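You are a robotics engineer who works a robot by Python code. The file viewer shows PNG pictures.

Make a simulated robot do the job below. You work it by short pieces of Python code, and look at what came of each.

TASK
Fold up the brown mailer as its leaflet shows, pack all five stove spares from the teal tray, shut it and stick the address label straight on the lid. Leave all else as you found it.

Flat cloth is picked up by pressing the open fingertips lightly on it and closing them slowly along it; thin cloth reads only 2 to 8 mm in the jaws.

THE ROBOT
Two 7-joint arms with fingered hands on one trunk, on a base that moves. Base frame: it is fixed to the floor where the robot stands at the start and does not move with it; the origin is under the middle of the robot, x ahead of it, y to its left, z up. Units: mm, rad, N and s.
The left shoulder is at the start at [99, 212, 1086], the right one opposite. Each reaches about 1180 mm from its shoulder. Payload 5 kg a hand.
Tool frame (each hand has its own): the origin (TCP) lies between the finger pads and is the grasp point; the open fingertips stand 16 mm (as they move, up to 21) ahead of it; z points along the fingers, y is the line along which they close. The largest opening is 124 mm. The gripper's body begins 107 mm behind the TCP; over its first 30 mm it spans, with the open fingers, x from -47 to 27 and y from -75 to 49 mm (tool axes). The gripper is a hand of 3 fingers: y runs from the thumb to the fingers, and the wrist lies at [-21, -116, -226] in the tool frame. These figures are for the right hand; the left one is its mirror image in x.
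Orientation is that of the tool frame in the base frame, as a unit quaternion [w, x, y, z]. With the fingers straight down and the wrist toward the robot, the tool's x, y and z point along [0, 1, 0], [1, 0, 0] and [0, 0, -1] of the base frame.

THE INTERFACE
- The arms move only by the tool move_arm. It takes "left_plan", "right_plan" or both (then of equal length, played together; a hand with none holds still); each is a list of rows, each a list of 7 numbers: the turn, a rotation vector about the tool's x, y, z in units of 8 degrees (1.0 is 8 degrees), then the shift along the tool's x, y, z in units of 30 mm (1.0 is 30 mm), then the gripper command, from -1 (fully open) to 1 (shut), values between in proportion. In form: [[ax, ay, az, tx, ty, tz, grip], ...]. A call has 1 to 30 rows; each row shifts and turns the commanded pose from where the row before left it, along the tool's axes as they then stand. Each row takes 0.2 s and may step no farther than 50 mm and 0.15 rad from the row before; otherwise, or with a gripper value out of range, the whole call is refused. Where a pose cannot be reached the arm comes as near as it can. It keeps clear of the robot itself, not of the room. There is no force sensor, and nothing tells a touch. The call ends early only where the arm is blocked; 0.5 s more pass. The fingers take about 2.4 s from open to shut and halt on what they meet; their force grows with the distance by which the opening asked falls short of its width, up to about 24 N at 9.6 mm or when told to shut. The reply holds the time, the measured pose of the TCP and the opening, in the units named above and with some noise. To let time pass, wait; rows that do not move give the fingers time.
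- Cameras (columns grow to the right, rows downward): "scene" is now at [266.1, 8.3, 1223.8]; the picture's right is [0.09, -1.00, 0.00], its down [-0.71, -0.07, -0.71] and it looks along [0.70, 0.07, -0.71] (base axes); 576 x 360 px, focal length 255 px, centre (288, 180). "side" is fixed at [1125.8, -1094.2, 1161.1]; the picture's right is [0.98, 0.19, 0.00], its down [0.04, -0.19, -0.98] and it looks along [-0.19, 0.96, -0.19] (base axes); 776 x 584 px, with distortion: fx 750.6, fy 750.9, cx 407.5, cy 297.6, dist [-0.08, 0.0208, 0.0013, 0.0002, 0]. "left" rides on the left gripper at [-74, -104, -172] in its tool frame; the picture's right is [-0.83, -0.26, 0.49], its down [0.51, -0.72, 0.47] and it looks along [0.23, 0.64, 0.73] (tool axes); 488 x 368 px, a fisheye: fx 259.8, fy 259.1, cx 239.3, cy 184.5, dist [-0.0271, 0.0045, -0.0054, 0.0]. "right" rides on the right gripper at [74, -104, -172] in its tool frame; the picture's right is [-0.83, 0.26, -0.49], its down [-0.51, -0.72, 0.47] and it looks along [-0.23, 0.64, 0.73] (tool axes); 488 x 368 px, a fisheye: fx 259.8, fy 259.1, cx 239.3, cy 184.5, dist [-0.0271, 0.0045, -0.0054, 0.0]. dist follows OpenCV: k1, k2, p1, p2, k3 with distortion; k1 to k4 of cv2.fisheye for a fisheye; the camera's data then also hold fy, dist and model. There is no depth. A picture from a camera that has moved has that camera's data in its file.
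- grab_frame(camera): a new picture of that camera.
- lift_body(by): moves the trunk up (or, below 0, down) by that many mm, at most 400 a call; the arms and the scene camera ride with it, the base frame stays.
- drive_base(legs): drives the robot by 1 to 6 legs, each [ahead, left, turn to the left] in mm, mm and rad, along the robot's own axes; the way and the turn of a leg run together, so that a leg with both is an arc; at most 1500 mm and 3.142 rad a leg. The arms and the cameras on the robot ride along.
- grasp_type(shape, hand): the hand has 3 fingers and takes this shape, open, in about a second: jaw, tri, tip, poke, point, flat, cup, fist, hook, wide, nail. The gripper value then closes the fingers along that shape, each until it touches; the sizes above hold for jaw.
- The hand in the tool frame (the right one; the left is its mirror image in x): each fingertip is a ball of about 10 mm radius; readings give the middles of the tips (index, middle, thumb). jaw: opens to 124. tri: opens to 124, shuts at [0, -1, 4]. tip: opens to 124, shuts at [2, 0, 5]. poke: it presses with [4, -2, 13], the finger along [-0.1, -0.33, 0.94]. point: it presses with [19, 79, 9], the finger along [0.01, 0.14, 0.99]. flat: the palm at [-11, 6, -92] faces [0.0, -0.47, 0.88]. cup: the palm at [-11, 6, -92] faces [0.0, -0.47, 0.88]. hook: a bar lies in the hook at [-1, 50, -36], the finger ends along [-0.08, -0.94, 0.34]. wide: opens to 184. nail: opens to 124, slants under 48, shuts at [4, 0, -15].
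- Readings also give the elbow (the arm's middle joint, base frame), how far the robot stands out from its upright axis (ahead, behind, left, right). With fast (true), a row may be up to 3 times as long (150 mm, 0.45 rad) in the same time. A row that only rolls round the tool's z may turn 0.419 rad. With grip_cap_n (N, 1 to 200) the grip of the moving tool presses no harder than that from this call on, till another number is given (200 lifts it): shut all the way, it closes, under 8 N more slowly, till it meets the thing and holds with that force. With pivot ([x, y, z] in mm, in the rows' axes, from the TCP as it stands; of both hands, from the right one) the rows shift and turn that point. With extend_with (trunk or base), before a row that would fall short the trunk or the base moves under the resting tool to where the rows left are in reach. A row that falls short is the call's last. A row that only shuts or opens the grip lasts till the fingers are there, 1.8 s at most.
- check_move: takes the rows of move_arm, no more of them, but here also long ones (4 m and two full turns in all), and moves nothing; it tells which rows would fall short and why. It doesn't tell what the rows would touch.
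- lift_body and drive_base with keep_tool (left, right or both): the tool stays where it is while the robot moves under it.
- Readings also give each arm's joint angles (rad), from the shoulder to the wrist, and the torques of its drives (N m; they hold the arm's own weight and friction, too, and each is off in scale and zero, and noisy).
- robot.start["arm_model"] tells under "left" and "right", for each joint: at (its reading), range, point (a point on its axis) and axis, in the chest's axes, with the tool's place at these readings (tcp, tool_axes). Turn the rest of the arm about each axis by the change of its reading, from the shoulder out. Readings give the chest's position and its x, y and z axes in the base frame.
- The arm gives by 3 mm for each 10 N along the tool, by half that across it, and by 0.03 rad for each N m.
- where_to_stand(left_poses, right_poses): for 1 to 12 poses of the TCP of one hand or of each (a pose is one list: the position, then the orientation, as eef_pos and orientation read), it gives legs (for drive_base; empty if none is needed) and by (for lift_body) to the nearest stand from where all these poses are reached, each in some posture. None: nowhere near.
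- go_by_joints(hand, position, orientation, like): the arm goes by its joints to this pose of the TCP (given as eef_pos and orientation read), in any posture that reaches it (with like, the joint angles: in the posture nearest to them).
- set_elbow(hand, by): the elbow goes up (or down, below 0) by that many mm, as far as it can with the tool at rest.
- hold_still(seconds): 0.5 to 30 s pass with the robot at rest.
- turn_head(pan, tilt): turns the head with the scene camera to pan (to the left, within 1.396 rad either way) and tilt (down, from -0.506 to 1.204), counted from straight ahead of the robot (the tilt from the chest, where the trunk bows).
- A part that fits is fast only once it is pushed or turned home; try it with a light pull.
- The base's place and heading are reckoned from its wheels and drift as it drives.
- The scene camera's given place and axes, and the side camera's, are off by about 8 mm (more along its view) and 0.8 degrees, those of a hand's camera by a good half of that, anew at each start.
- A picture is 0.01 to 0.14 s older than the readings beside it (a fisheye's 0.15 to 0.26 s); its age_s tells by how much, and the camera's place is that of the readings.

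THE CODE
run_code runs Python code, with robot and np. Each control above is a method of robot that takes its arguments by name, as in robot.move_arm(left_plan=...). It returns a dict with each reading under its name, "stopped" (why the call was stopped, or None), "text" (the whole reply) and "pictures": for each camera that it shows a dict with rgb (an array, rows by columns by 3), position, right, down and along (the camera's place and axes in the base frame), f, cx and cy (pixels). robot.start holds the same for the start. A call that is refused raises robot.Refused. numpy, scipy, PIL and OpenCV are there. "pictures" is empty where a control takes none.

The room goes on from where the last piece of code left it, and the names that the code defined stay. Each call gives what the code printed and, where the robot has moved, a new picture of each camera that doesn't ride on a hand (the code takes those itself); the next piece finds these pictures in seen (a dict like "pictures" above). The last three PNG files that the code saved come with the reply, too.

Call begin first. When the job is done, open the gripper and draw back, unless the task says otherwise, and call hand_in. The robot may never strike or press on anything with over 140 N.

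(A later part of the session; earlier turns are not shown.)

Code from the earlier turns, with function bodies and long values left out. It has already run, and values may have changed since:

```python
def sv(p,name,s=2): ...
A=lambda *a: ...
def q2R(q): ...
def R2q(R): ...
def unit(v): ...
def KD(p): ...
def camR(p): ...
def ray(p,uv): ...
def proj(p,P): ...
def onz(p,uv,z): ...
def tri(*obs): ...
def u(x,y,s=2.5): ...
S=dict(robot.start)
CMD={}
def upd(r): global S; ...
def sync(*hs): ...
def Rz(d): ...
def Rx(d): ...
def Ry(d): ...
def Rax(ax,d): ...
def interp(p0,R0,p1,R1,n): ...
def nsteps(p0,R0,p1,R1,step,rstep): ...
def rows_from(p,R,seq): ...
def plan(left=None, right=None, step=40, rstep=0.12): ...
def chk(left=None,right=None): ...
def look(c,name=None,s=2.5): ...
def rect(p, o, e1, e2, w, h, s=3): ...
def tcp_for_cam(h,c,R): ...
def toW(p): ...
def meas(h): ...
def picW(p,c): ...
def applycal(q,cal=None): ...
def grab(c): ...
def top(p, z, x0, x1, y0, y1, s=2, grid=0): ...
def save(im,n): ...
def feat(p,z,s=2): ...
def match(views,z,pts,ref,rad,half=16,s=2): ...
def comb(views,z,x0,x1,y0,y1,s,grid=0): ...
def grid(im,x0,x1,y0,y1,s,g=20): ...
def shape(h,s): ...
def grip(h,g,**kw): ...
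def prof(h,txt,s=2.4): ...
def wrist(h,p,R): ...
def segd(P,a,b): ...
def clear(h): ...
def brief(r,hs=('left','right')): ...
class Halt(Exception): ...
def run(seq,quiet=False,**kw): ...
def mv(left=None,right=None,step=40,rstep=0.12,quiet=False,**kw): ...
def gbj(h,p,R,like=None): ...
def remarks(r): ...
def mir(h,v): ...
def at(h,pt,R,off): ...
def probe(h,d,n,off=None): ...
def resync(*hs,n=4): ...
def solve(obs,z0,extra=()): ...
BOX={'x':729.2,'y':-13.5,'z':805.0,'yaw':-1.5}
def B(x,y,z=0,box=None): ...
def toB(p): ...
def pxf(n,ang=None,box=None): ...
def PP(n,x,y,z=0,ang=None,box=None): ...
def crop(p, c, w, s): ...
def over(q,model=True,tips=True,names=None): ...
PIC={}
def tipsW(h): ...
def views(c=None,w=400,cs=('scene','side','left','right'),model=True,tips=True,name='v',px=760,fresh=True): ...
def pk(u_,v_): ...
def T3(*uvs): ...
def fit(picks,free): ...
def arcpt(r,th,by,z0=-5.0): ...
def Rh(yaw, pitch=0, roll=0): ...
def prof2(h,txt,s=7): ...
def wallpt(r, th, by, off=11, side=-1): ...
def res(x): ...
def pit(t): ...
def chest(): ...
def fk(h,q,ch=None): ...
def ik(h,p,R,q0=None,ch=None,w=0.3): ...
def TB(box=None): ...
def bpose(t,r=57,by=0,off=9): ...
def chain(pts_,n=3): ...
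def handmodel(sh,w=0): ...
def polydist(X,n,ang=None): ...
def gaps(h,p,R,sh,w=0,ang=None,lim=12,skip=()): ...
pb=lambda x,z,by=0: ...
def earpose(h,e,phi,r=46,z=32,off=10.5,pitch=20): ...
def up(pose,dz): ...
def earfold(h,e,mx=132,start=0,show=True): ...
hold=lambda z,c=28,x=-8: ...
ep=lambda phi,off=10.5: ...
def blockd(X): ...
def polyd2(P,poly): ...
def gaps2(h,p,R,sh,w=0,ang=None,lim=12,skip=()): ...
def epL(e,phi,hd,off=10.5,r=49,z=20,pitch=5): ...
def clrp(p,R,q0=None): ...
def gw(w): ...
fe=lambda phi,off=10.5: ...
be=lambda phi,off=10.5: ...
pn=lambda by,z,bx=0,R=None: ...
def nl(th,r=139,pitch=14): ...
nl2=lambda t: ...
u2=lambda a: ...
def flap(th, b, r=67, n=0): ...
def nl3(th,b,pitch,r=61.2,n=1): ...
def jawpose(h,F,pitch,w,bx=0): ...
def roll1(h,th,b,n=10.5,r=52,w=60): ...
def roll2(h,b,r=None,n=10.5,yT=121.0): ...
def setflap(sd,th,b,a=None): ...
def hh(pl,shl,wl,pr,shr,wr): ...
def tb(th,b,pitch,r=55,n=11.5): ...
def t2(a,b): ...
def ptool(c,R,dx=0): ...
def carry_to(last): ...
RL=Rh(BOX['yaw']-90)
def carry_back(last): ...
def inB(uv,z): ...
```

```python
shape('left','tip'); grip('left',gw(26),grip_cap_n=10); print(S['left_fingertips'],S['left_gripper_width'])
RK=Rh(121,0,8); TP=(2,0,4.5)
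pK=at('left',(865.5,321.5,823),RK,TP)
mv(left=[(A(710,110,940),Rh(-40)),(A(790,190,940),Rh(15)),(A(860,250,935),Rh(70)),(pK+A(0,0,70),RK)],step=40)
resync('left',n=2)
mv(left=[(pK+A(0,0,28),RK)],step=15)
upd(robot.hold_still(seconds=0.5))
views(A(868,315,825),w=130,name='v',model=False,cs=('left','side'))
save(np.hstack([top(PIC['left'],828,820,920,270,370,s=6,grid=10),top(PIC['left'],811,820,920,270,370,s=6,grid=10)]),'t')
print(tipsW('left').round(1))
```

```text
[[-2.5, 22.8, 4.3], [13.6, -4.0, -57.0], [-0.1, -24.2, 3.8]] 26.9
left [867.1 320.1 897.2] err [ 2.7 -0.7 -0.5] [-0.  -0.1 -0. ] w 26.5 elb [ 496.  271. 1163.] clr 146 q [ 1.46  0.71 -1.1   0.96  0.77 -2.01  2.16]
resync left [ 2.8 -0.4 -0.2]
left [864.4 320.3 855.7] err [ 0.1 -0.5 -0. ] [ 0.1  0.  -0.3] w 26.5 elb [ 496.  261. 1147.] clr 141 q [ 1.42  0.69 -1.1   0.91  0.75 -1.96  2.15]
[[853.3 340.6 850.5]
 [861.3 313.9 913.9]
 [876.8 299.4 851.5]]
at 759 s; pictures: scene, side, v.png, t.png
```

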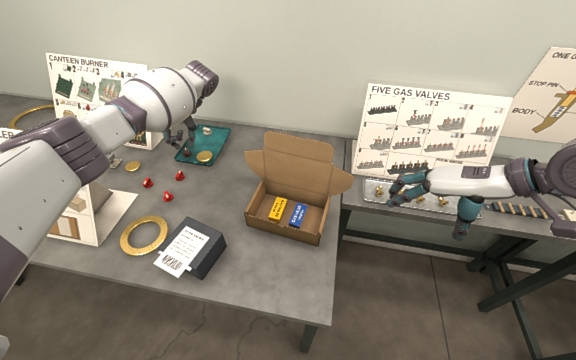

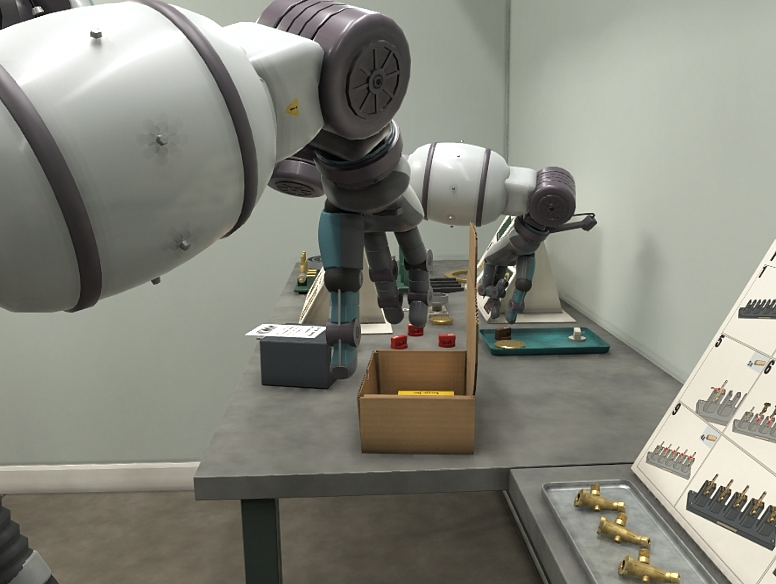

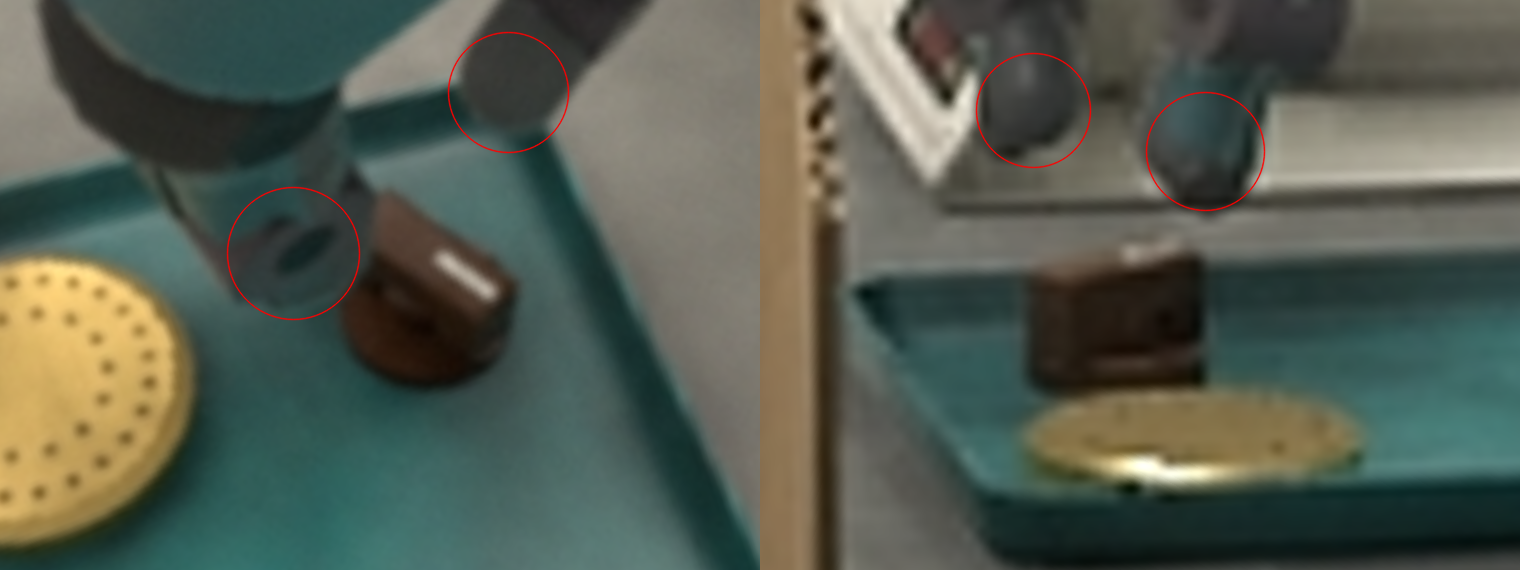

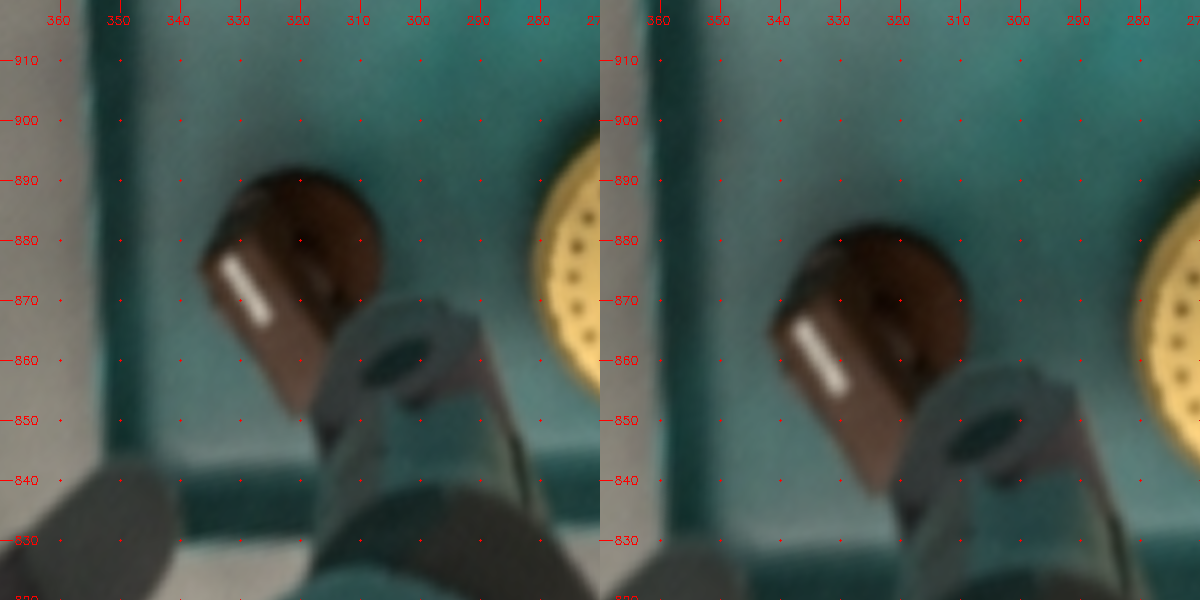

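```python
pK=at('left',(866.2,323.5,823),RK,TP)
mv(left=[(pK+A(0,0,20),RK),(pK+A(0,0,4),RK)],step=8,quiet=True)
probe('left',(0,0,-2),2,TP)
grip('left',1.0,grip_cap_n=8); print(S['left_gripper_width'],S['left_fingertips'])
mv(left=[(pK+A(0,0,16),RK)],step=6,quiet=True)
mv(left=[(pK+A(0,0,40),RK)],step=12); print(S['left_gripper_width'],S['left_fingertips'])
views(pK+A(0,0,25),w=130,name='v',model=False,cs=('left','side'))
```

```text
[866.2 323.5 825. ] err [0.5 0.6 0.8] tips [-1.9, 23.0, 4.9] [-0.9, -24.4, 4.0] tq [42.44, 10.3, 11.27, 4.39, -0.87, -0.89, 0.16]
[866.2 323.5 823. ] err [ 0.7 -0.8  1.1] tips [-1.9, 23.0, 4.9] [-0.9, -24.4, 4.0] tq [41.15, 9.63, 11.4, 3.89, -0.99, -0.64, 0.23]
6.4 [[-3.3, 12.6, 6.5], [13.1, -4.8, -61.7], [1.0, -16.0, 2.7]]
left [865.  321.9 868.2] err [-0.  -0.9  0.5] [ 0.1  0.  -0.3] w 5.6 elb [ 495.  264. 1153.] clr 143 q [ 1.43  0.7  -1.11  0.92  0.76 -1.97  2.16]
5.6 [[-2.7, 13.5, 5.0], [13.4, -2.9, -70.7], [-0.4, -15.6, 3.2]]
at 765 s; pictures: scene, side, v.png
```

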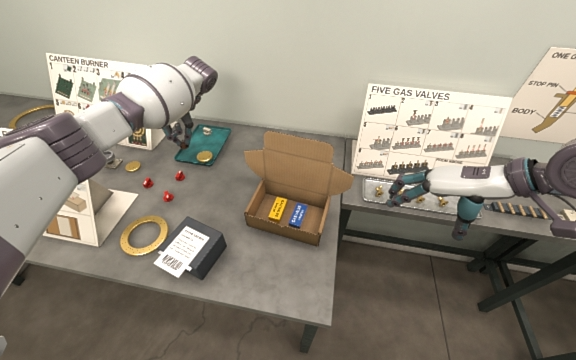

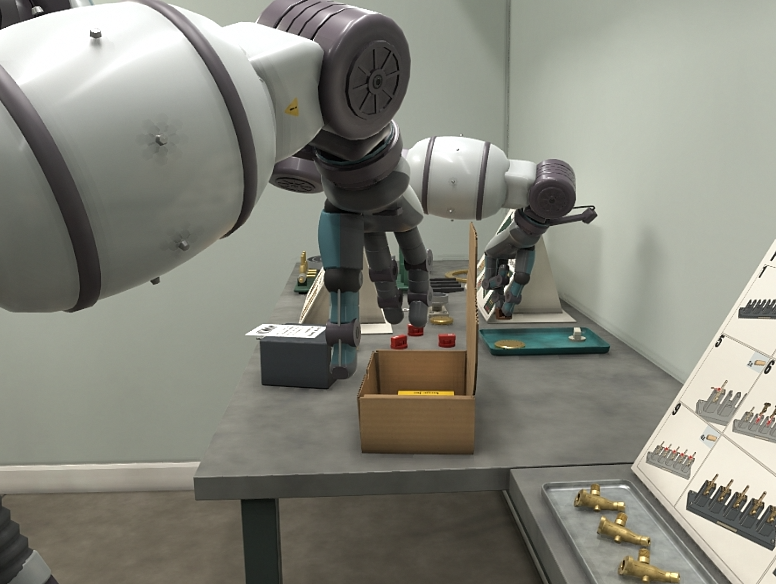

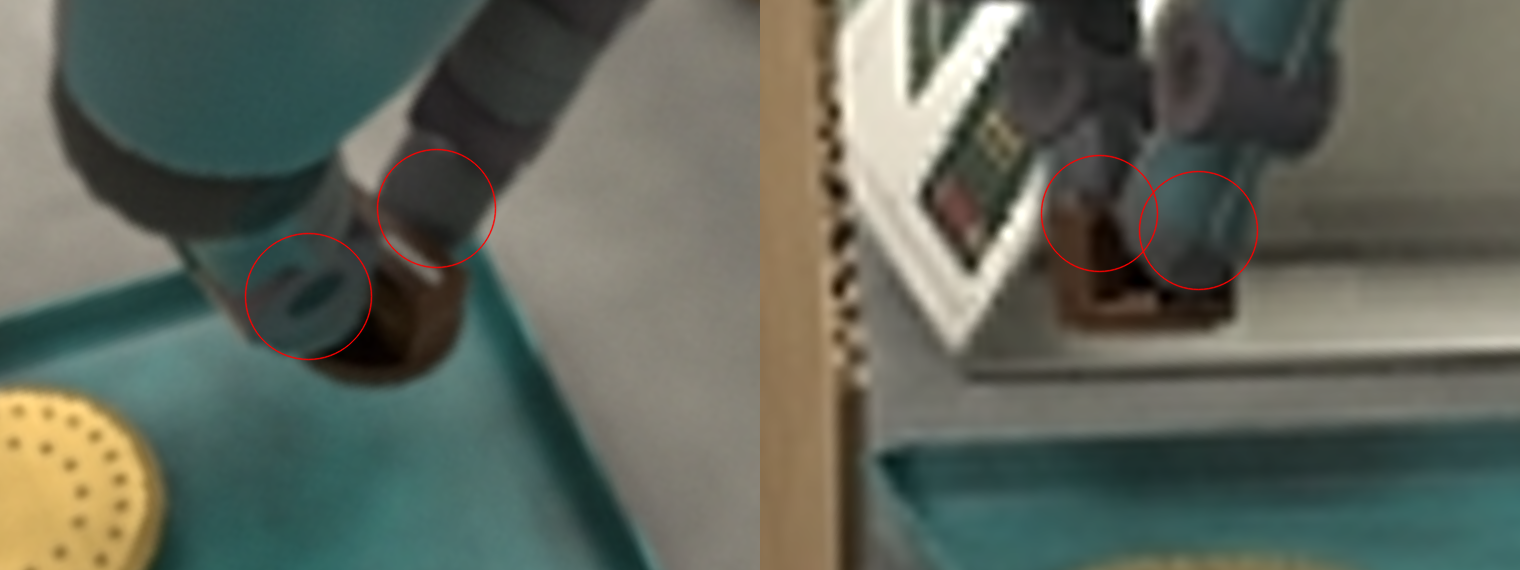

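```python
_hm=handmodel
def handmodel(sh,w=0):
    if sh!='tip': return _hm(sh,w)
    M=_hm('jaw',w); M['middle']=_hm('nail')['middle']; M['index']=M['index'].copy(); M['index'][:,0]=np.interp(M['index'][:,2],[-100,0],[14,3]); return M
RP=Rh(BOX['yaw'],0,8)
for bx in (0,4): print(bx,gaps2('left',at('left',B(bx,71,18),RP,TP),RP,'tip',20,lim=15,skip=('base',)))
pP=at('left',B(3,71,18),RP,TP)
mv(left=[(A(840,260,920),Rh(80,0,8)),(A(770,190,935),Rh(35,0,8)),(A(690,90,935),Rh(5,0,8)),(pP+A(-8,0,95),RP)],step=35)
resync('left',n=2)
mv(left=[(pP+A(-3,0,55),RP)],step=20)
views(B(0,60,40),w=240,name='v')
```

```text
0 {'index/back': 5, 'index/lid': 7, 'index/table': 12, 'middle/feL': 15, 'middle/beL': 11, 'middle/outL': 15, 'middle/ridL': 9, 'middle/inL': 8, 'thumb/front': 11, 'thumb/table': 13}
4 {'palm/lid': 13, 'index/back': 1, 'index/lid': 4, 'index/table': 12, 'middle/beL': 11, 'middle/outL': 15, 'middle/ridL': 9, 'middle/inL': 8, 'thumb/front': 14, 'thumb/table': 13}
left [692.  -42.8 922.8] err [0.8 1.1 0.1] [-0.2  0.1 -0.1] w 6.2 elb [ 399.  360. 1168.] clr 225 q [ 1.35  0.98 -1.36  2.25  0.53 -1.43  1.17]
resync left [0.9 0.9 0.1]
left [693.8 -44.  882.6] err [-2.4 -0.  -0.1] [ 0.1 -0.3 -0.3] w 6.2 elb [ 396.  355. 1150.] clr 220 q [ 1.32  0.96 -1.4   2.2   0.46 -1.38  1.19]
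at 772 s; pictures: scene, side, v.png
```

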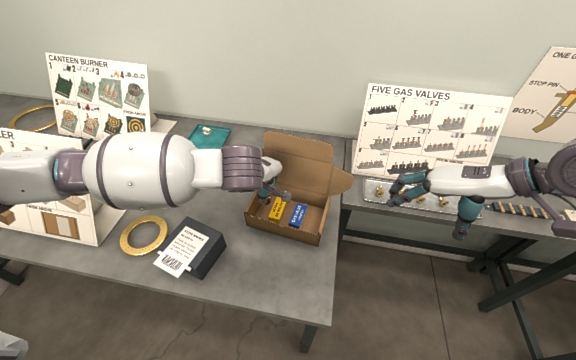

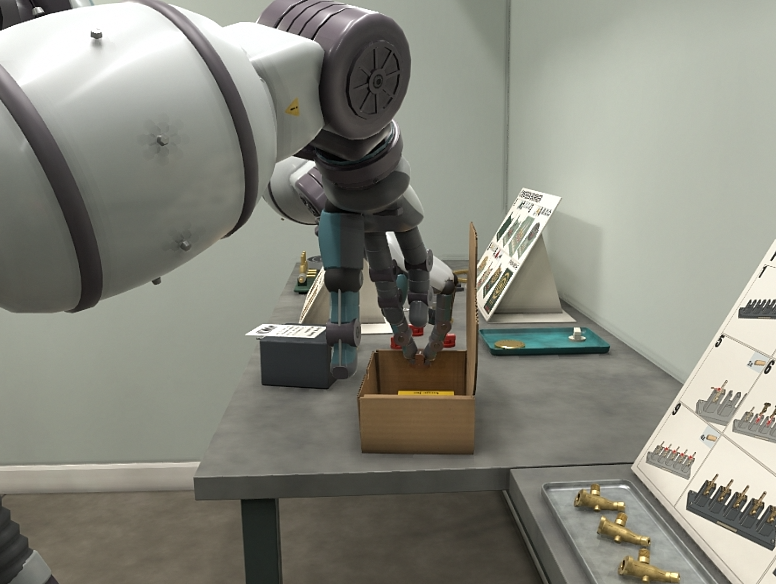

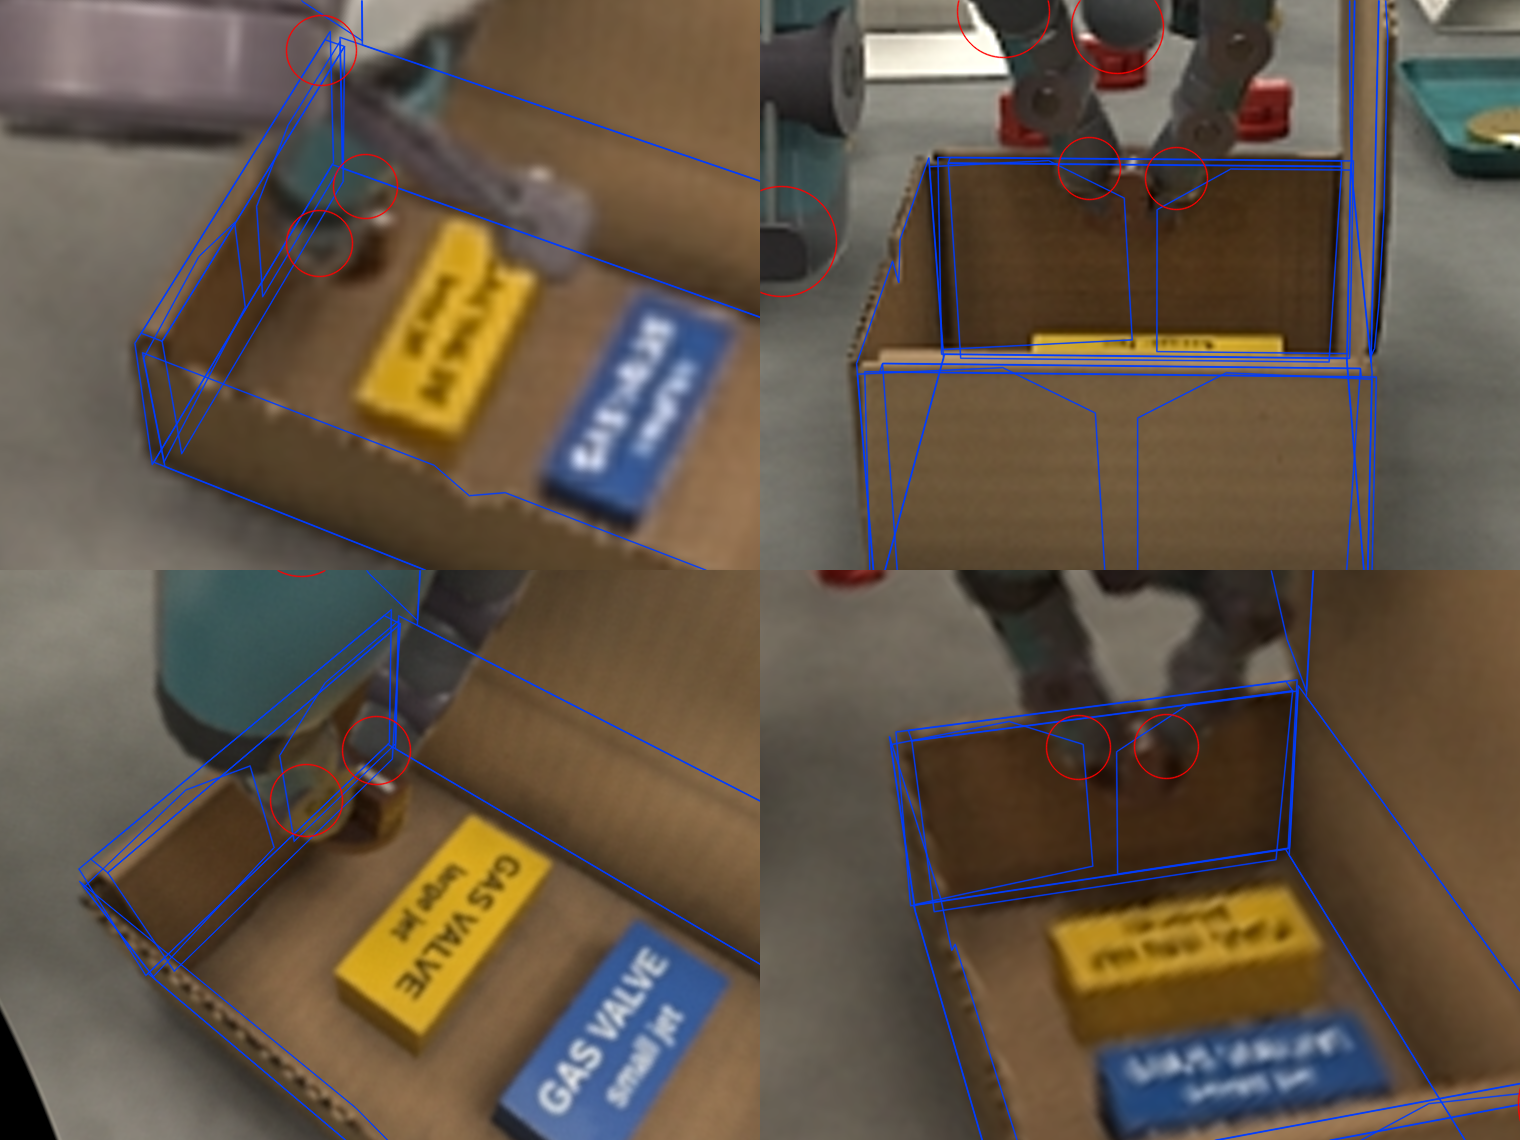

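```python
pP=at('left',B(-2,72,18),RP,TP)
mv(left=[(pP+A(0,0,40),RP),(pP+A(0,0,4),RP)],step=12,quiet=True)
probe('left',(0,0,-2),3,TP)
grip('left',gw(19))
mv(left=[(pP+A(-2,0,40),RP),(pP+A(-10,0,105),RP)],step=20,quiet=True)
views(B(0,40,20),w=240,name='v',model=False,tips=False,cs=('scene','left'))
for hd in (10,25,40):
    R=Rh(hd); p=at('left',(1006,307,823),R,TP); print(hd,clrp(p,R,q0=[1.1,0.6,-0.5,1.0,0.3,-1.5,0.6]))
```

```text
[694.2 -44.  825. ] err [-1.7  0.6  0.5] tips [-2.7, 13.5, 5.0] [0.5, -13.4, 4.0] tq [26.89, 8.96, 15.49, 6.97, -1.11, 0.35, 0.29]
[694.2 -44.  823. ] err [-1.3  0.9 -0.4] tips [-2.7, 13.5, 5.0] [0.5, -13.4, 4.0] tq [26.47, 8.56, 15.35, 7.04, -1.11, 0.3, 0.24]
[694.2 -44.  821. ] err [-1.9 -0.7  1. ] tips [-3.1, 12.3, 6.7] [-0.3, -15.0, 4.2] tq [25.88, 9.07, 15.12, 6.5, -0.94, 0.26, 0.3]
10 (110, np.float64(0.0), array([ 1.12,  0.61, -0.37,  0.94,  0.63, -0.99,  0.09]))
25 (126, np.float64(0.0), array([ 1.11,  0.59, -0.4 ,  0.98,  0.43, -1.05,  0.46]))
40 (147, np.float64(0.0), array([ 1.12,  0.56, -0.42,  0.98,  0.25, -1.16,  0.76]))
at 778 s; pictures: scene, side, v.png
```

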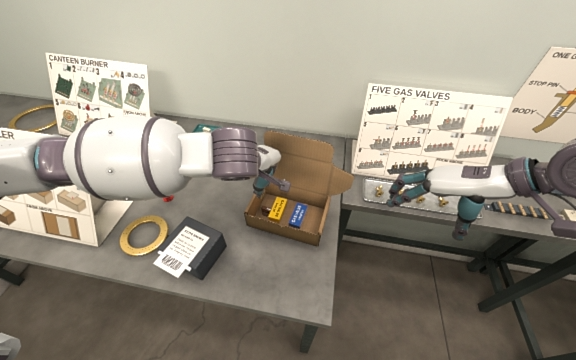

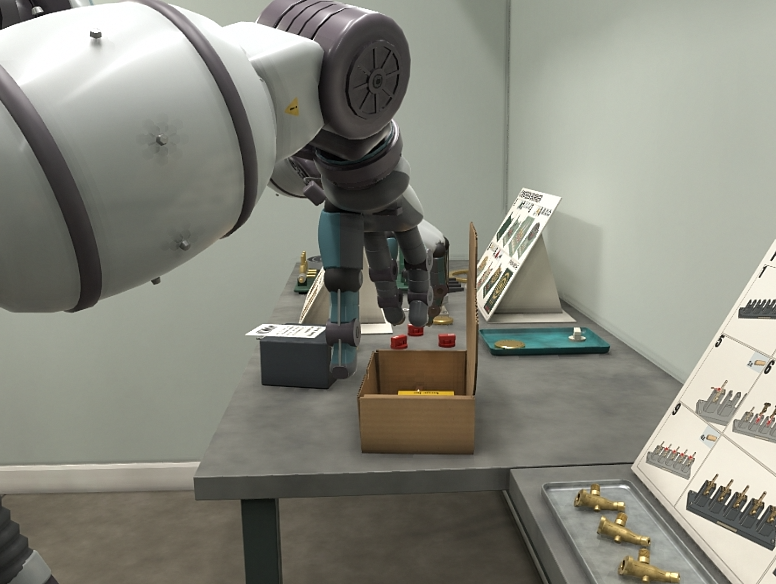

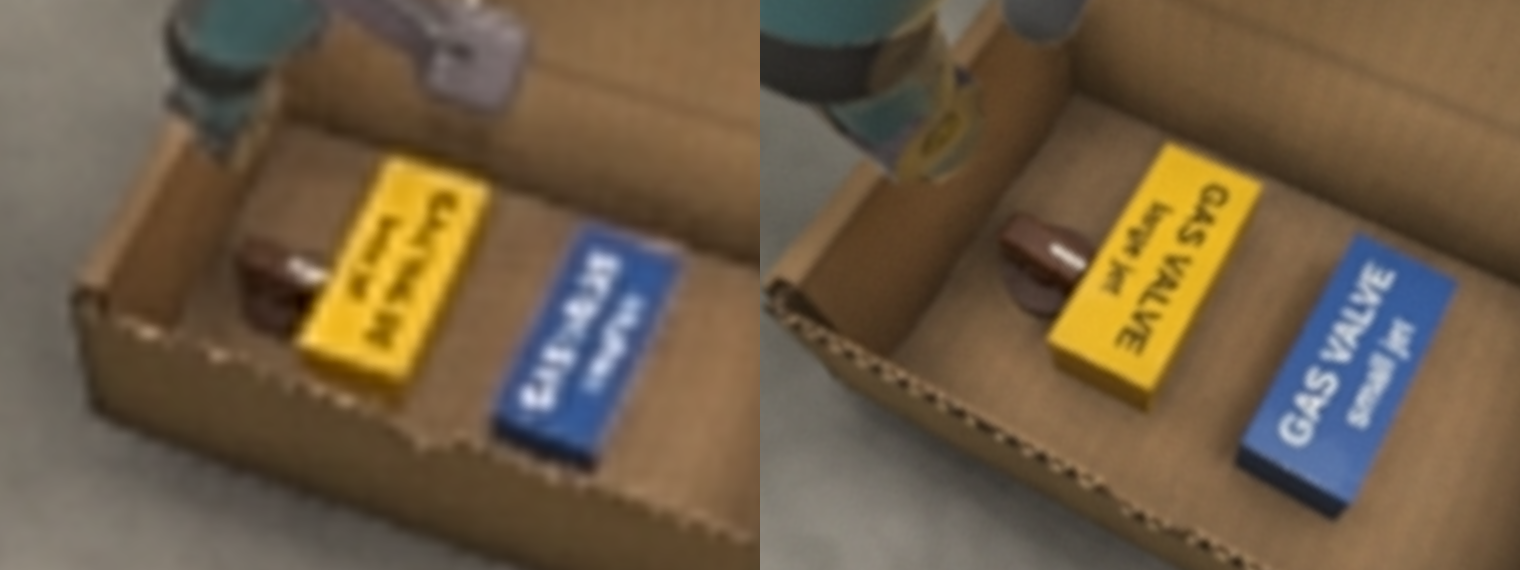

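```python
mv(left=[(A(690,90,935),Rh(5),gw(28)),(A(790,170,935),Rh(40)),(A(900,240,915),Rh(55))],step=40)
r=upd(robot.set_elbow(hand='left',by=-70)); brief(r,('left',))
resync('left',n=2)
for hd in (45,30,18):
    RW=Rh(hd); pW=at('left',(1006,307,823),RW,TP)
    mv(left=[(pW+A(0,0,32),RW)],step=30)
    if clear('left')<115: break
upd(robot.hold_still(seconds=0.5))
views(A(1006,307,825),w=130,name='v',model=False,cs=('left','side'))
save(np.hstack([top(PIC['left'],829,960,1060,260,360,s=6,grid=10),top(PIC['left'],811,960,1060,260,360,s=6,grid=10)]),'t')
print(tipsW('left').round(1))
```

```text
left [897.8 238.6 916.9] err [-2.2 -1.4  1.9] [0.2 0.1 0.2] w 25.9 elb [ 419.  352. 1180.] clr 148 q [ 1.41  0.95 -1.22  1.53  0.65 -1.48  1.56]
left [897.7 238.3 917.6] err [-2.3 -1.7  2.6] [ 0.3 -0.1  0.2] w 25.9 elb [ 409.  331. 1115.] clr 138 q [ 1.18  0.86 -0.84  1.54  0.47 -1.57  1.4 ]
resync left [-3.2 -1.   1.8]
left [1006.5  309.1  857.6] err [ 1.9  0.7 -1.9] [-0.3  0.2  0. ] w 26.2 elb [ 469.  272. 1116.] clr 122 q [ 1.29  0.7  -0.85  1.01  0.5  -1.18  1.04]
left [1006.   310.1  858.7] err [ 1.   1.4 -0.8] [-0.1  0.3 -0.4] w 26.2 elb [ 455.  292. 1119.] clr 102 q [ 1.28  0.75 -0.86  1.02  0.64 -1.03  0.76]
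[[1027.6  319.8  854.4]
 [ 996.7  319.7  915.5]
 [ 985.4  297.6  855. ]]
at 787 s; pictures: scene, side, v.png, t.png
```

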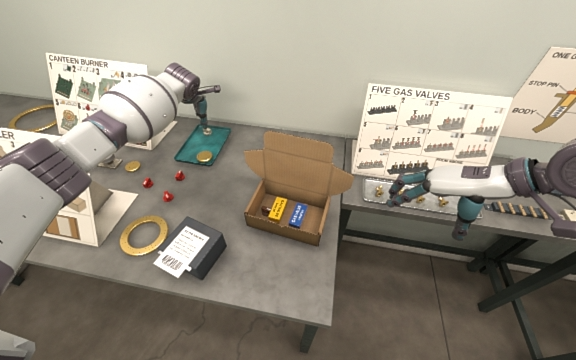

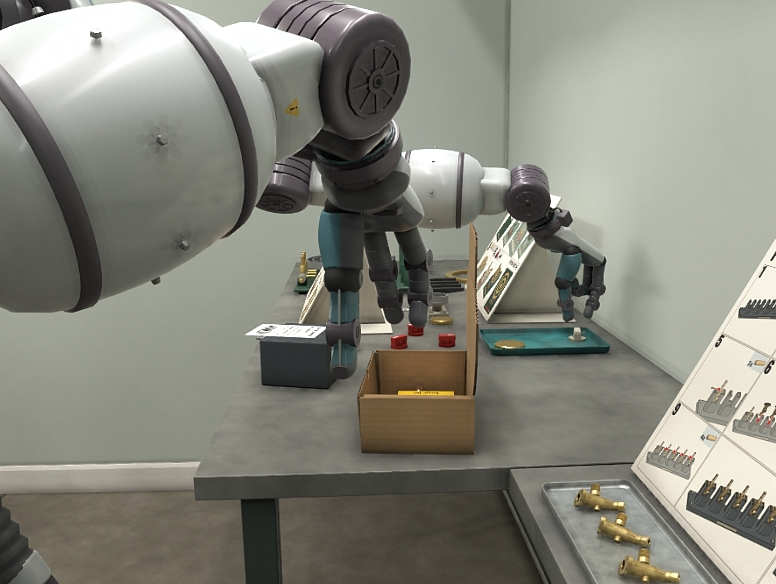

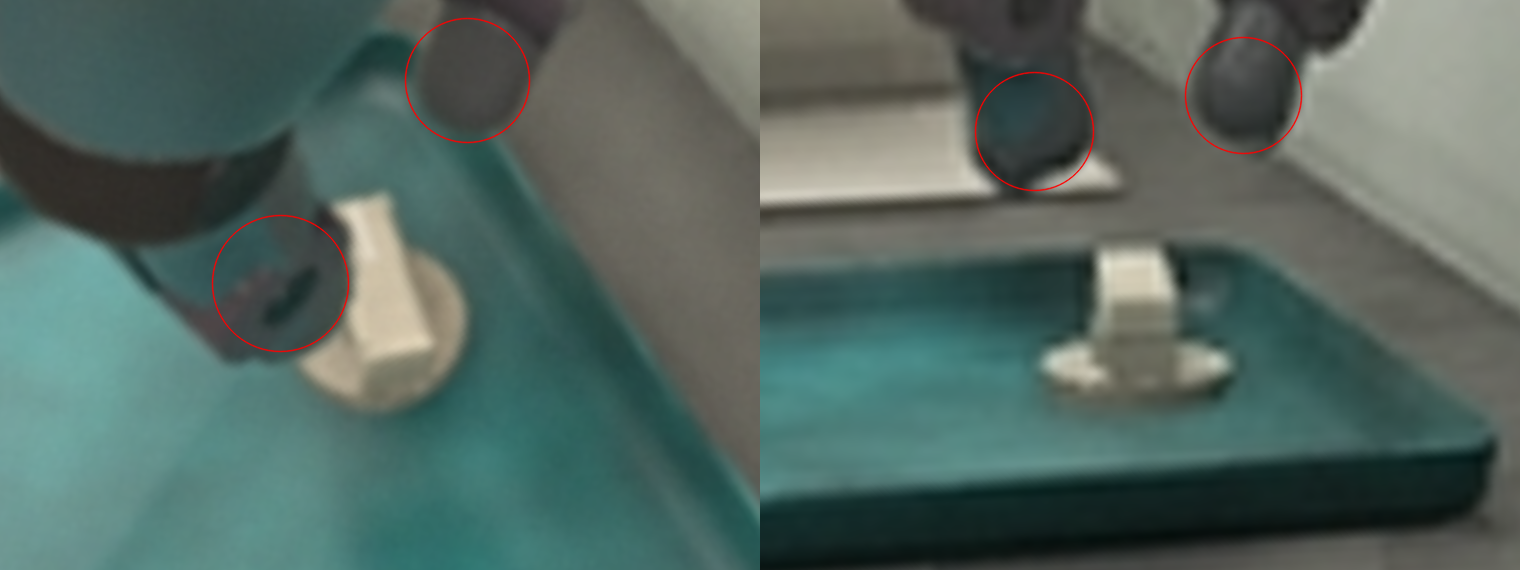

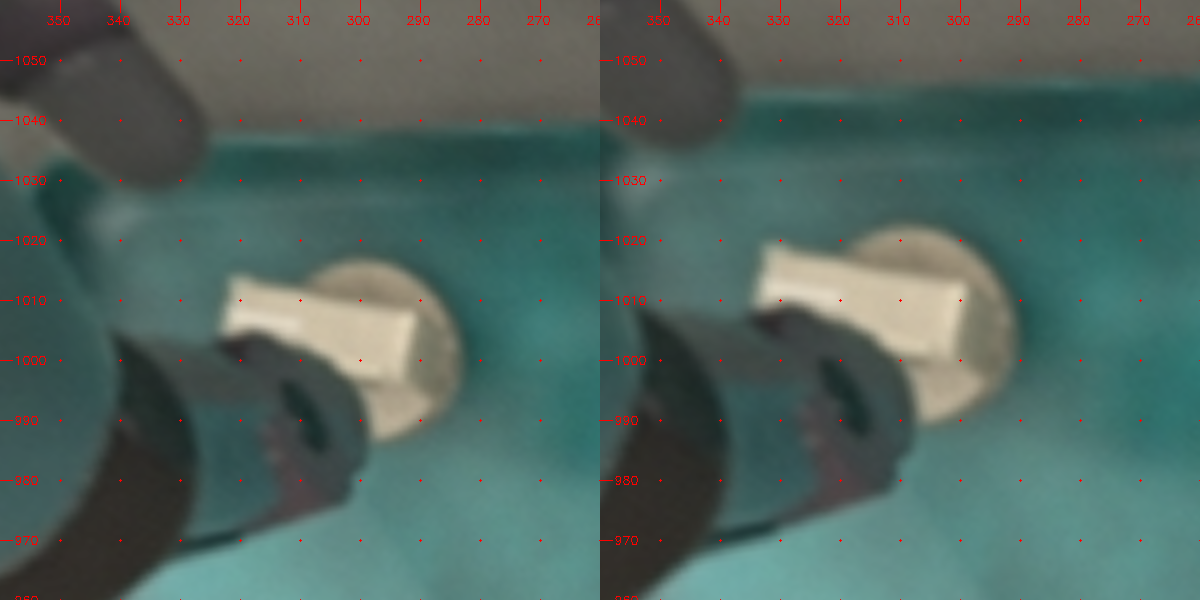

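```python
r=upd(robot.set_elbow(hand='left',by=-70)); brief(r,('left',))
resync('left',n=2)
for hd in (22,14,8):
    if clear('left')<103: break
    RW=Rh(hd); pW=at('left',(1006,307,823),RW,TP)
    mv(left=[(pW+A(0,0,26),RW)],step=30)
print(hd,tipsW('left').round(1))
```

```text
left [1006.1  309.9  859.2] err [ 1.1  1.2 -0.3] [-0.3  0.2 -0.3] w 26.2 elb [ 456.  232. 1050.] clr 132 q [ 1.12  0.57 -0.34  1.02  0.34 -1.15  0.52]
resync left [ 1.2  0.9 -0.5]
left [1006.1  309.   854.1] err [0.8 0.2 0.6] [ 0.1 -0.1  0.1] w 26.2 elb [ 453.  239. 1049.] clr 122 q [ 1.11  0.59 -0.34  1.02  0.44 -1.09  0.37]
left [1006.7  310.6  854.1] err [1.2 1.7 0.6] [ 0.2 -0.1  0.3] w 26.2 elb [ 449.  247. 1054.] clr 110 q [ 1.12  0.6  -0.35  0.99  0.55 -1.06  0.2 ]
left [1006.6  308.7  853.8] err [ 0.9 -0.3  0.3] [ 0.1 -0.1 -0. ] w 26.2 elb [ 450.  248. 1058.] clr 105 q [ 1.12  0.61 -0.34  0.97  0.64 -1.04  0.05]
8 [[1030.2  310.   849.5]
 [1001.   321.1  910.5]
 [ 982.7  305.   849.9]]
at 791 s; pictures: scene, side
```

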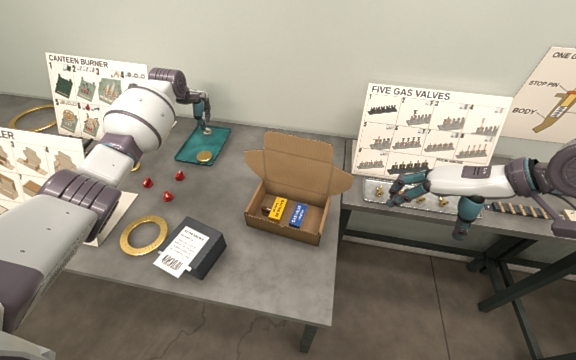

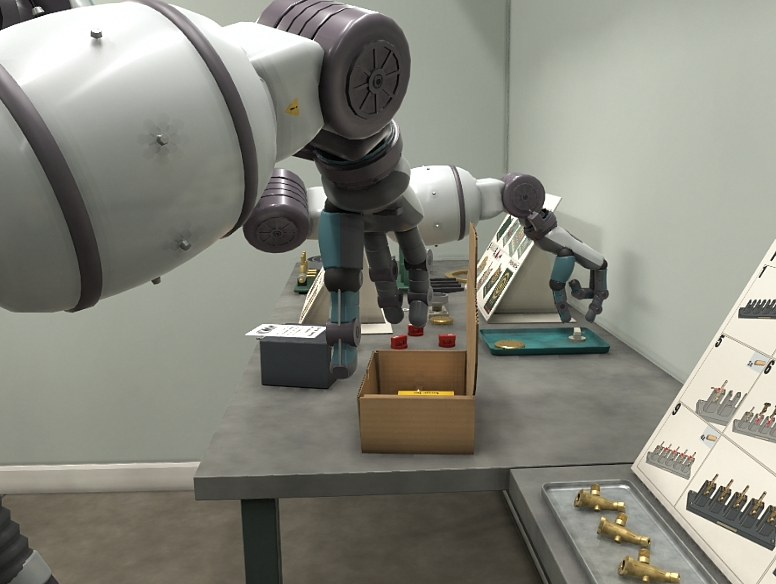

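```python
pW=at('left',(1005,306.5,823),RW,TP)
mv(left=[(pW+A(0,0,20),RW,gw(22)),(pW+A(0,0,4),RW)],step=8,quiet=True)
probe('left',(0,0,-2),2,TP)
grip('left',1.0,grip_cap_n=8); print(S['left_gripper_width'],S['left_fingertips'])
mv(left=[(pW+A(0,0,16),RW)],step=6,quiet=True)
mv(left=[(pW+A(-10,-10,40),Rh(20))],step=12); print(S['left_gripper_width'],S['left_fingertips'])
views(pW+A(-10,-10,25),w=130,name='v',model=False,cs=('left','side'))
```

```text
[1005.   306.5  825. ] err [-0.1 -1.1  0.7] tips [-2.4, 19.7, 4.6] [-0.2, -21.6, 4.6] tq [39.72, 16.62, 8.75, 13.1, 0.22, 1.23, 0.2]
[1005.   306.5  823. ] err [ 0.4 -0.2 -0.4] tips [-2.4, 19.7, 4.6] [-0.2, -21.6, 4.6] tq [39.7, 16.41, 9.25, 12.65, 0.19, 1.11, 0.22]
7.2 [[-3.1, 14.2, 5.0], [12.1, -3.2, -59.1], [0.0, -14.0, 3.6]]
left [995.4 296.6 867.8] err [ 0.7 -1.9  0.3] [ 0.3 -0.3 -0. ] w 7.4 elb [ 438.  248. 1043.] clr 120 q [ 1.08  0.61 -0.33  1.1   0.46 -1.13  0.36]
7.4 [[-3.1, 14.2, 5.0], [13.7, -3.4, -70.3], [-1.5, -14.6, 3.5]]
at 797 s; pictures: scene, side, v.png
```

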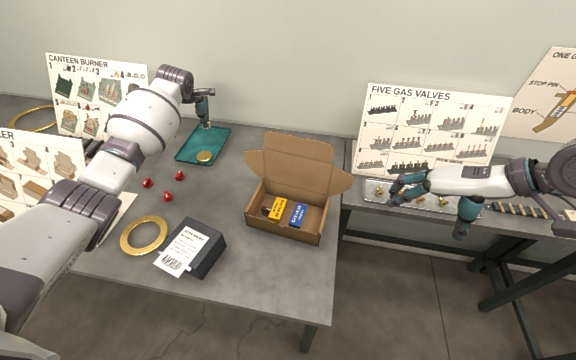

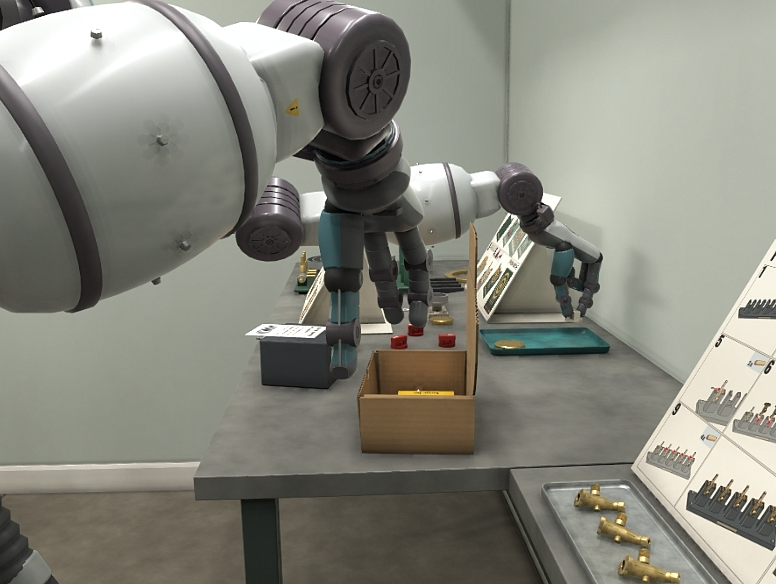

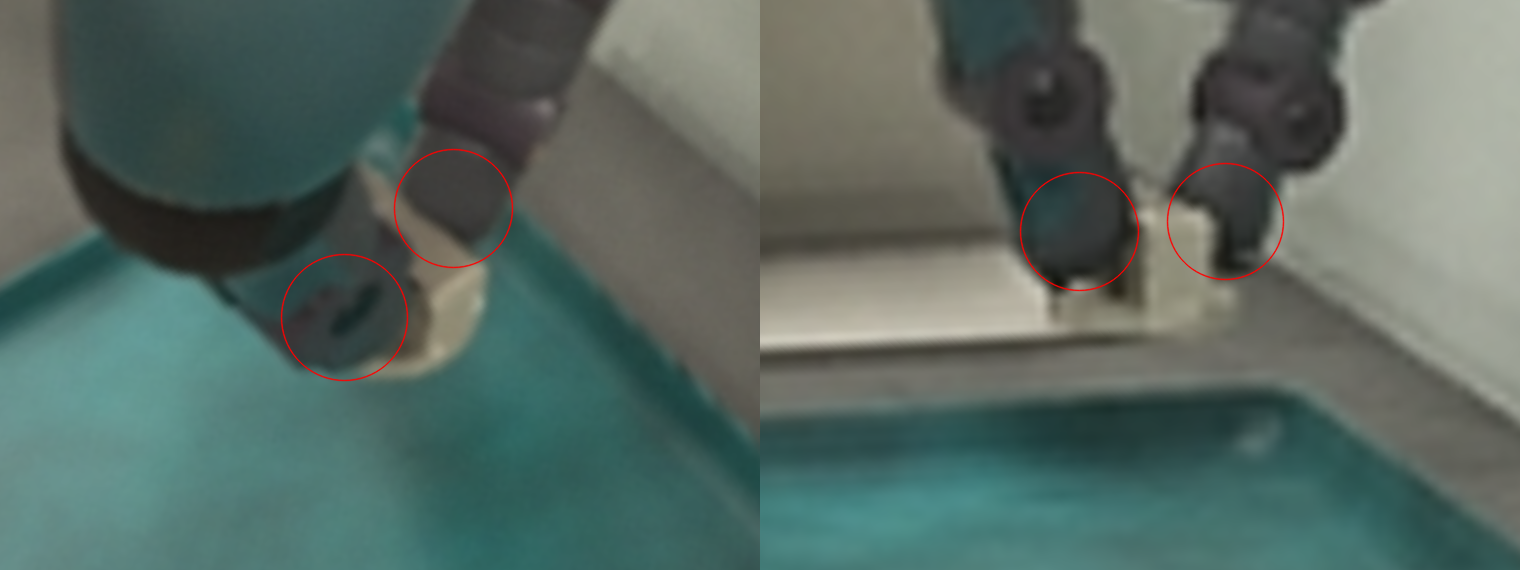

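```python
RP=Rh(BOX['yaw']-15,0,0); pP=at('left',B(-2,-65,18),RP,TP)
print(gaps2('left',pP,RP,'tip',20,lim=15,skip=('base',)), hh((pP+A(0,0,90),RP),'tip',20,meas('right'),'jaw',120))
mv(left=[(A(880,230,920),Rh(35)),(A(770,160,935),Rh(15)),(A(680,60,935),Rh(-15)),(A(670,-60,930),RP),(pP+A(-8,0,95),RP)],step=35)
resync('left',n=2)
mv(left=[(pP+A(-2,0,50),RP)],step=20)
views(B(0,-50,40),w=240,name='v')
```

```text
{'index/back': 10, 'index/lid': 11, 'index/beR': 7, 'index/outR': 13, 'index/ridR': 8, 'index/inR': 6, 'index/table': 12, 'thumb/front': 11, 'thumb/table': 12} 139
left [ 678.8 -181.1  920.9] err [ 1.2 -2.3 -1.6] [ 0.2 -0.   0. ] w 7.3 elb [339. 183. 926.] clr 257 q [ 0.74  0.47 -0.64  2.22  0.37 -1.61  0.53]
resync left [ 1.3 -2.8 -1.7]
left [ 683.1 -178.3  877.5] err [-0.4  0.4  0. ] [0.1 0.1 0. ] w 7.3 elb [320. 185. 918.] clr 264 q [ 0.69  0.48 -0.65  2.16  0.34 -1.51  0.52]
at 804 s; pictures: scene, side, v.png
```

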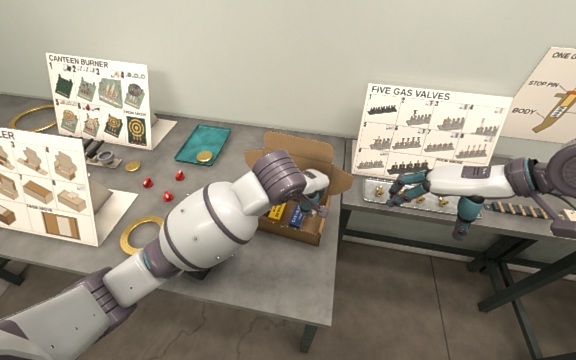

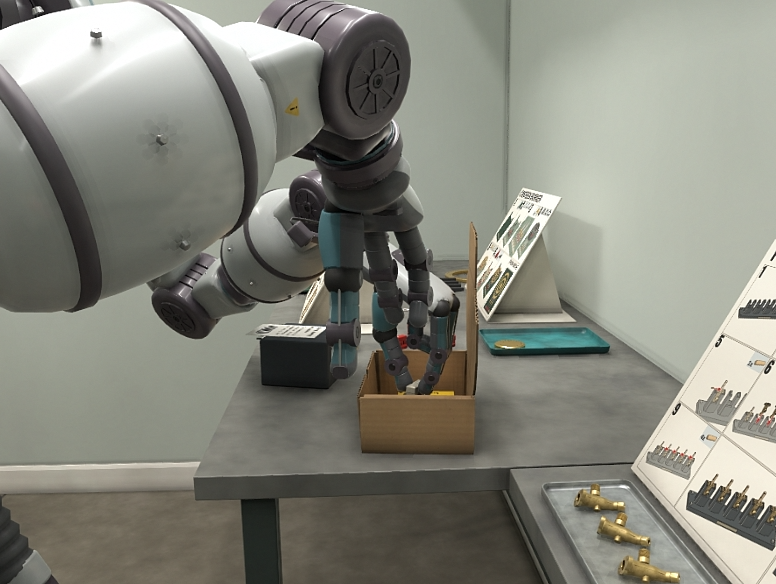

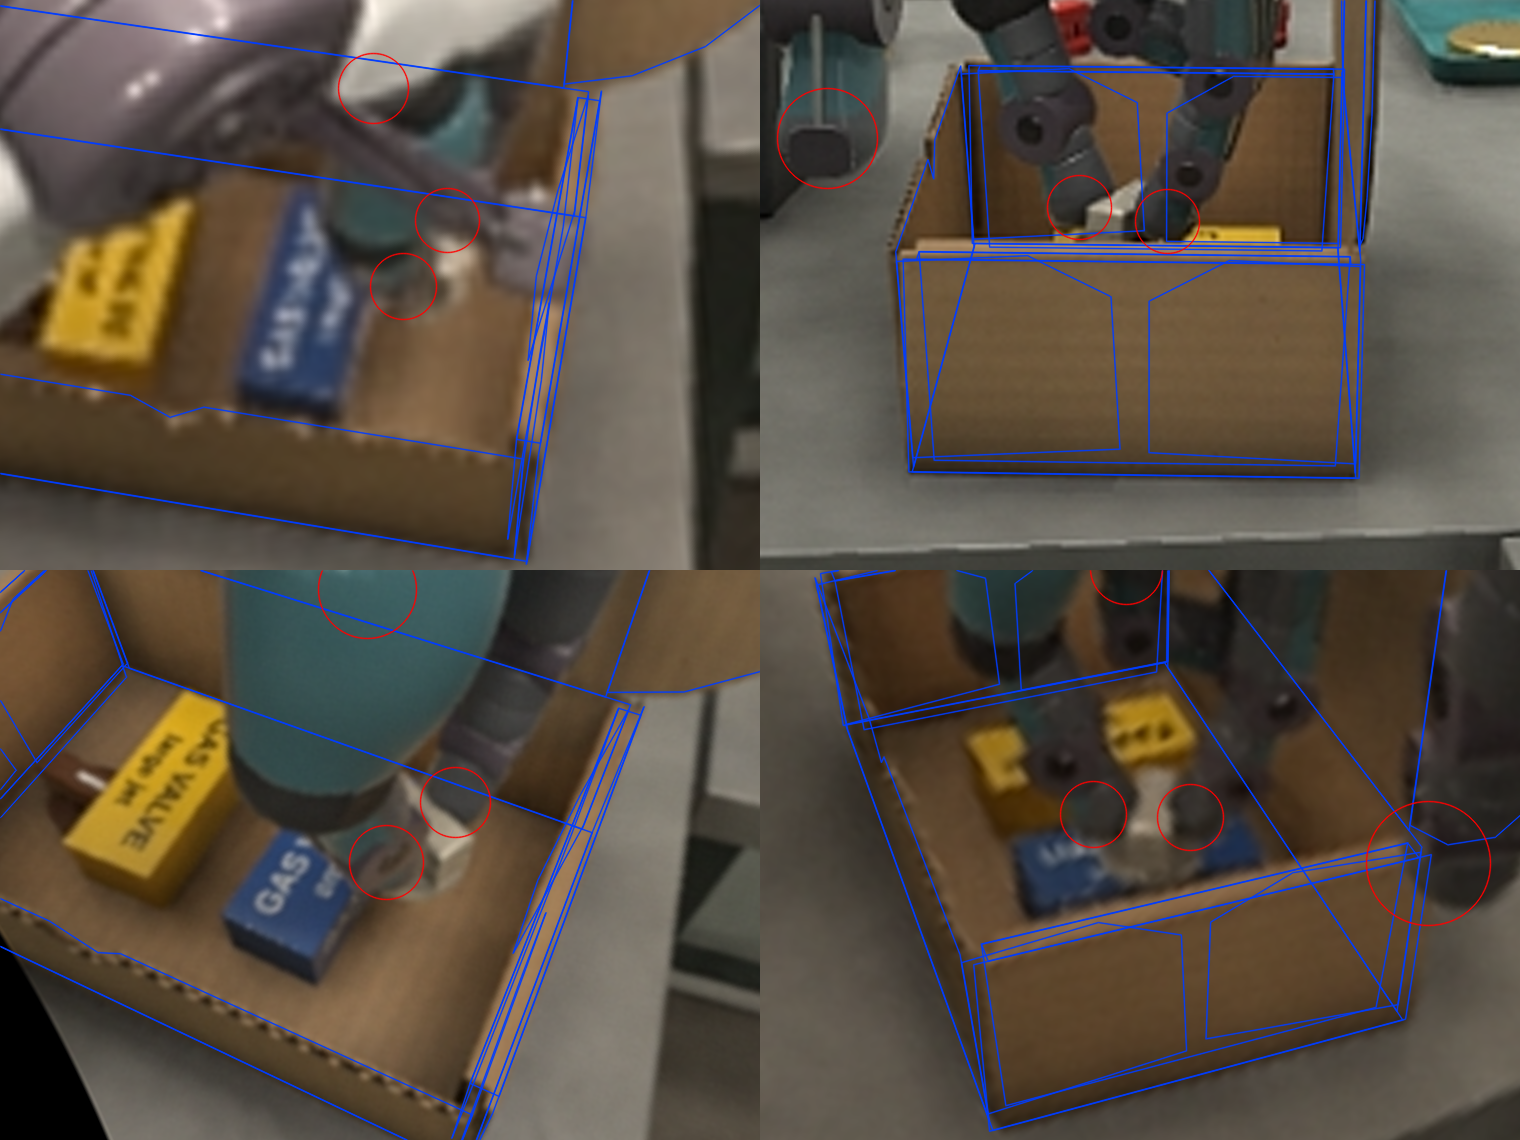

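```python
r=upd(robot.set_elbow(hand='left',by=140)); brief(r,('left',))
resync('left',n=2)
mv(left=[(pP+A(0,0,35),RP),(pP+A(0,0,4),RP)],step=12)
probe('left',(0,0,-2),3,TP)
grip('left',gw(19))
mv(left=[(pP+A(-2,0,40),RP),(pP+A(-10,0,105),RP)],step=20,quiet=True)
views(B(0,-20,20),w=260,name='v0',model=False,tips=False,cs=('scene','left'))
mv(left=[(A(670,-40,930),RP),(A(690,80,935),Rh(5)),(A(790,170,935),Rh(40))],step=40)
shape('left','jaw')
mv(left=[(A(850,290,900),Rh(60),gw(72))],step=30)
upd(robot.hold_still(seconds=0.5))
views(A(868,250,815),w=130,name='v',model=False,cs=('left','side'))
save(np.hstack([top(PIC['left'],816,810,930,190,310,s=5,grid=10),top(PIC['left'],806,810,930,190,310,s=5,grid=10)]),'t')
```

```text
left [ 682.9 -178.4  877.2] err [-0.6  0.4 -0.3] [ 0.2 -0.   0. ] w 7.3 elb [ 415.  291. 1066.] clr 192 q [ 1.12  0.76 -1.19  2.17  0.48 -1.32  0.96]
resync left [-0.4  0.3 -0.2]
left [ 686.7 -176.9  832.1] err [1.2 1.9 0.6] [0.1 0.1 0. ] w 7.3 elb [ 404.  284. 1046.] clr 195 q [ 1.07  0.75 -1.21  2.1   0.42 -1.24  0.96]
[ 684.9 -180.6  825. ] err [2.  0.8 0.5] tips [-3.1, 14.2, 5.0] [-1.5, -14.6, 3.5] tq [27.87, 6.0, 15.05, 9.26, -0.77, 0.82, 0.17]
[ 684.9 -180.6  823. ] err [0.5 1.1 0.9] tips [-3.1, 14.2, 5.0] [-1.5, -14.6, 3.5] tq [27.08, 6.61, 14.81, 8.94, -0.83, 0.81, 0.21]
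[ 684.9 -180.6  821. ] err [ 1.5  2.2 -0.1] tips [-3.1, 12.7, 6.0] [-1.5, -14.6, 3.5] tq [26.59, 6.76, 14.48, 8.78, -0.68, 0.74, 0.23]
left [788.4 170.8 935.2] err [-1.6  0.8  0.2] [-0.  -0.3 -0. ] w 18.5 elb [ 340.  390. 1155.] clr 186 q [ 1.13  1.07 -0.95  1.94  0.58 -1.52  1.45]
left [851.6 290.6 898.1] err [ 1.6  0.6 -1.9] [-0.1 -0.3  0.2] w 72.2 elb [ 364.  370. 1138.] clr 121 q [ 1.15  1.   -0.92  1.59  0.55 -1.52  1.53]
at 821 s; pictures: scene, side, v0.png, v.png, t.png
```

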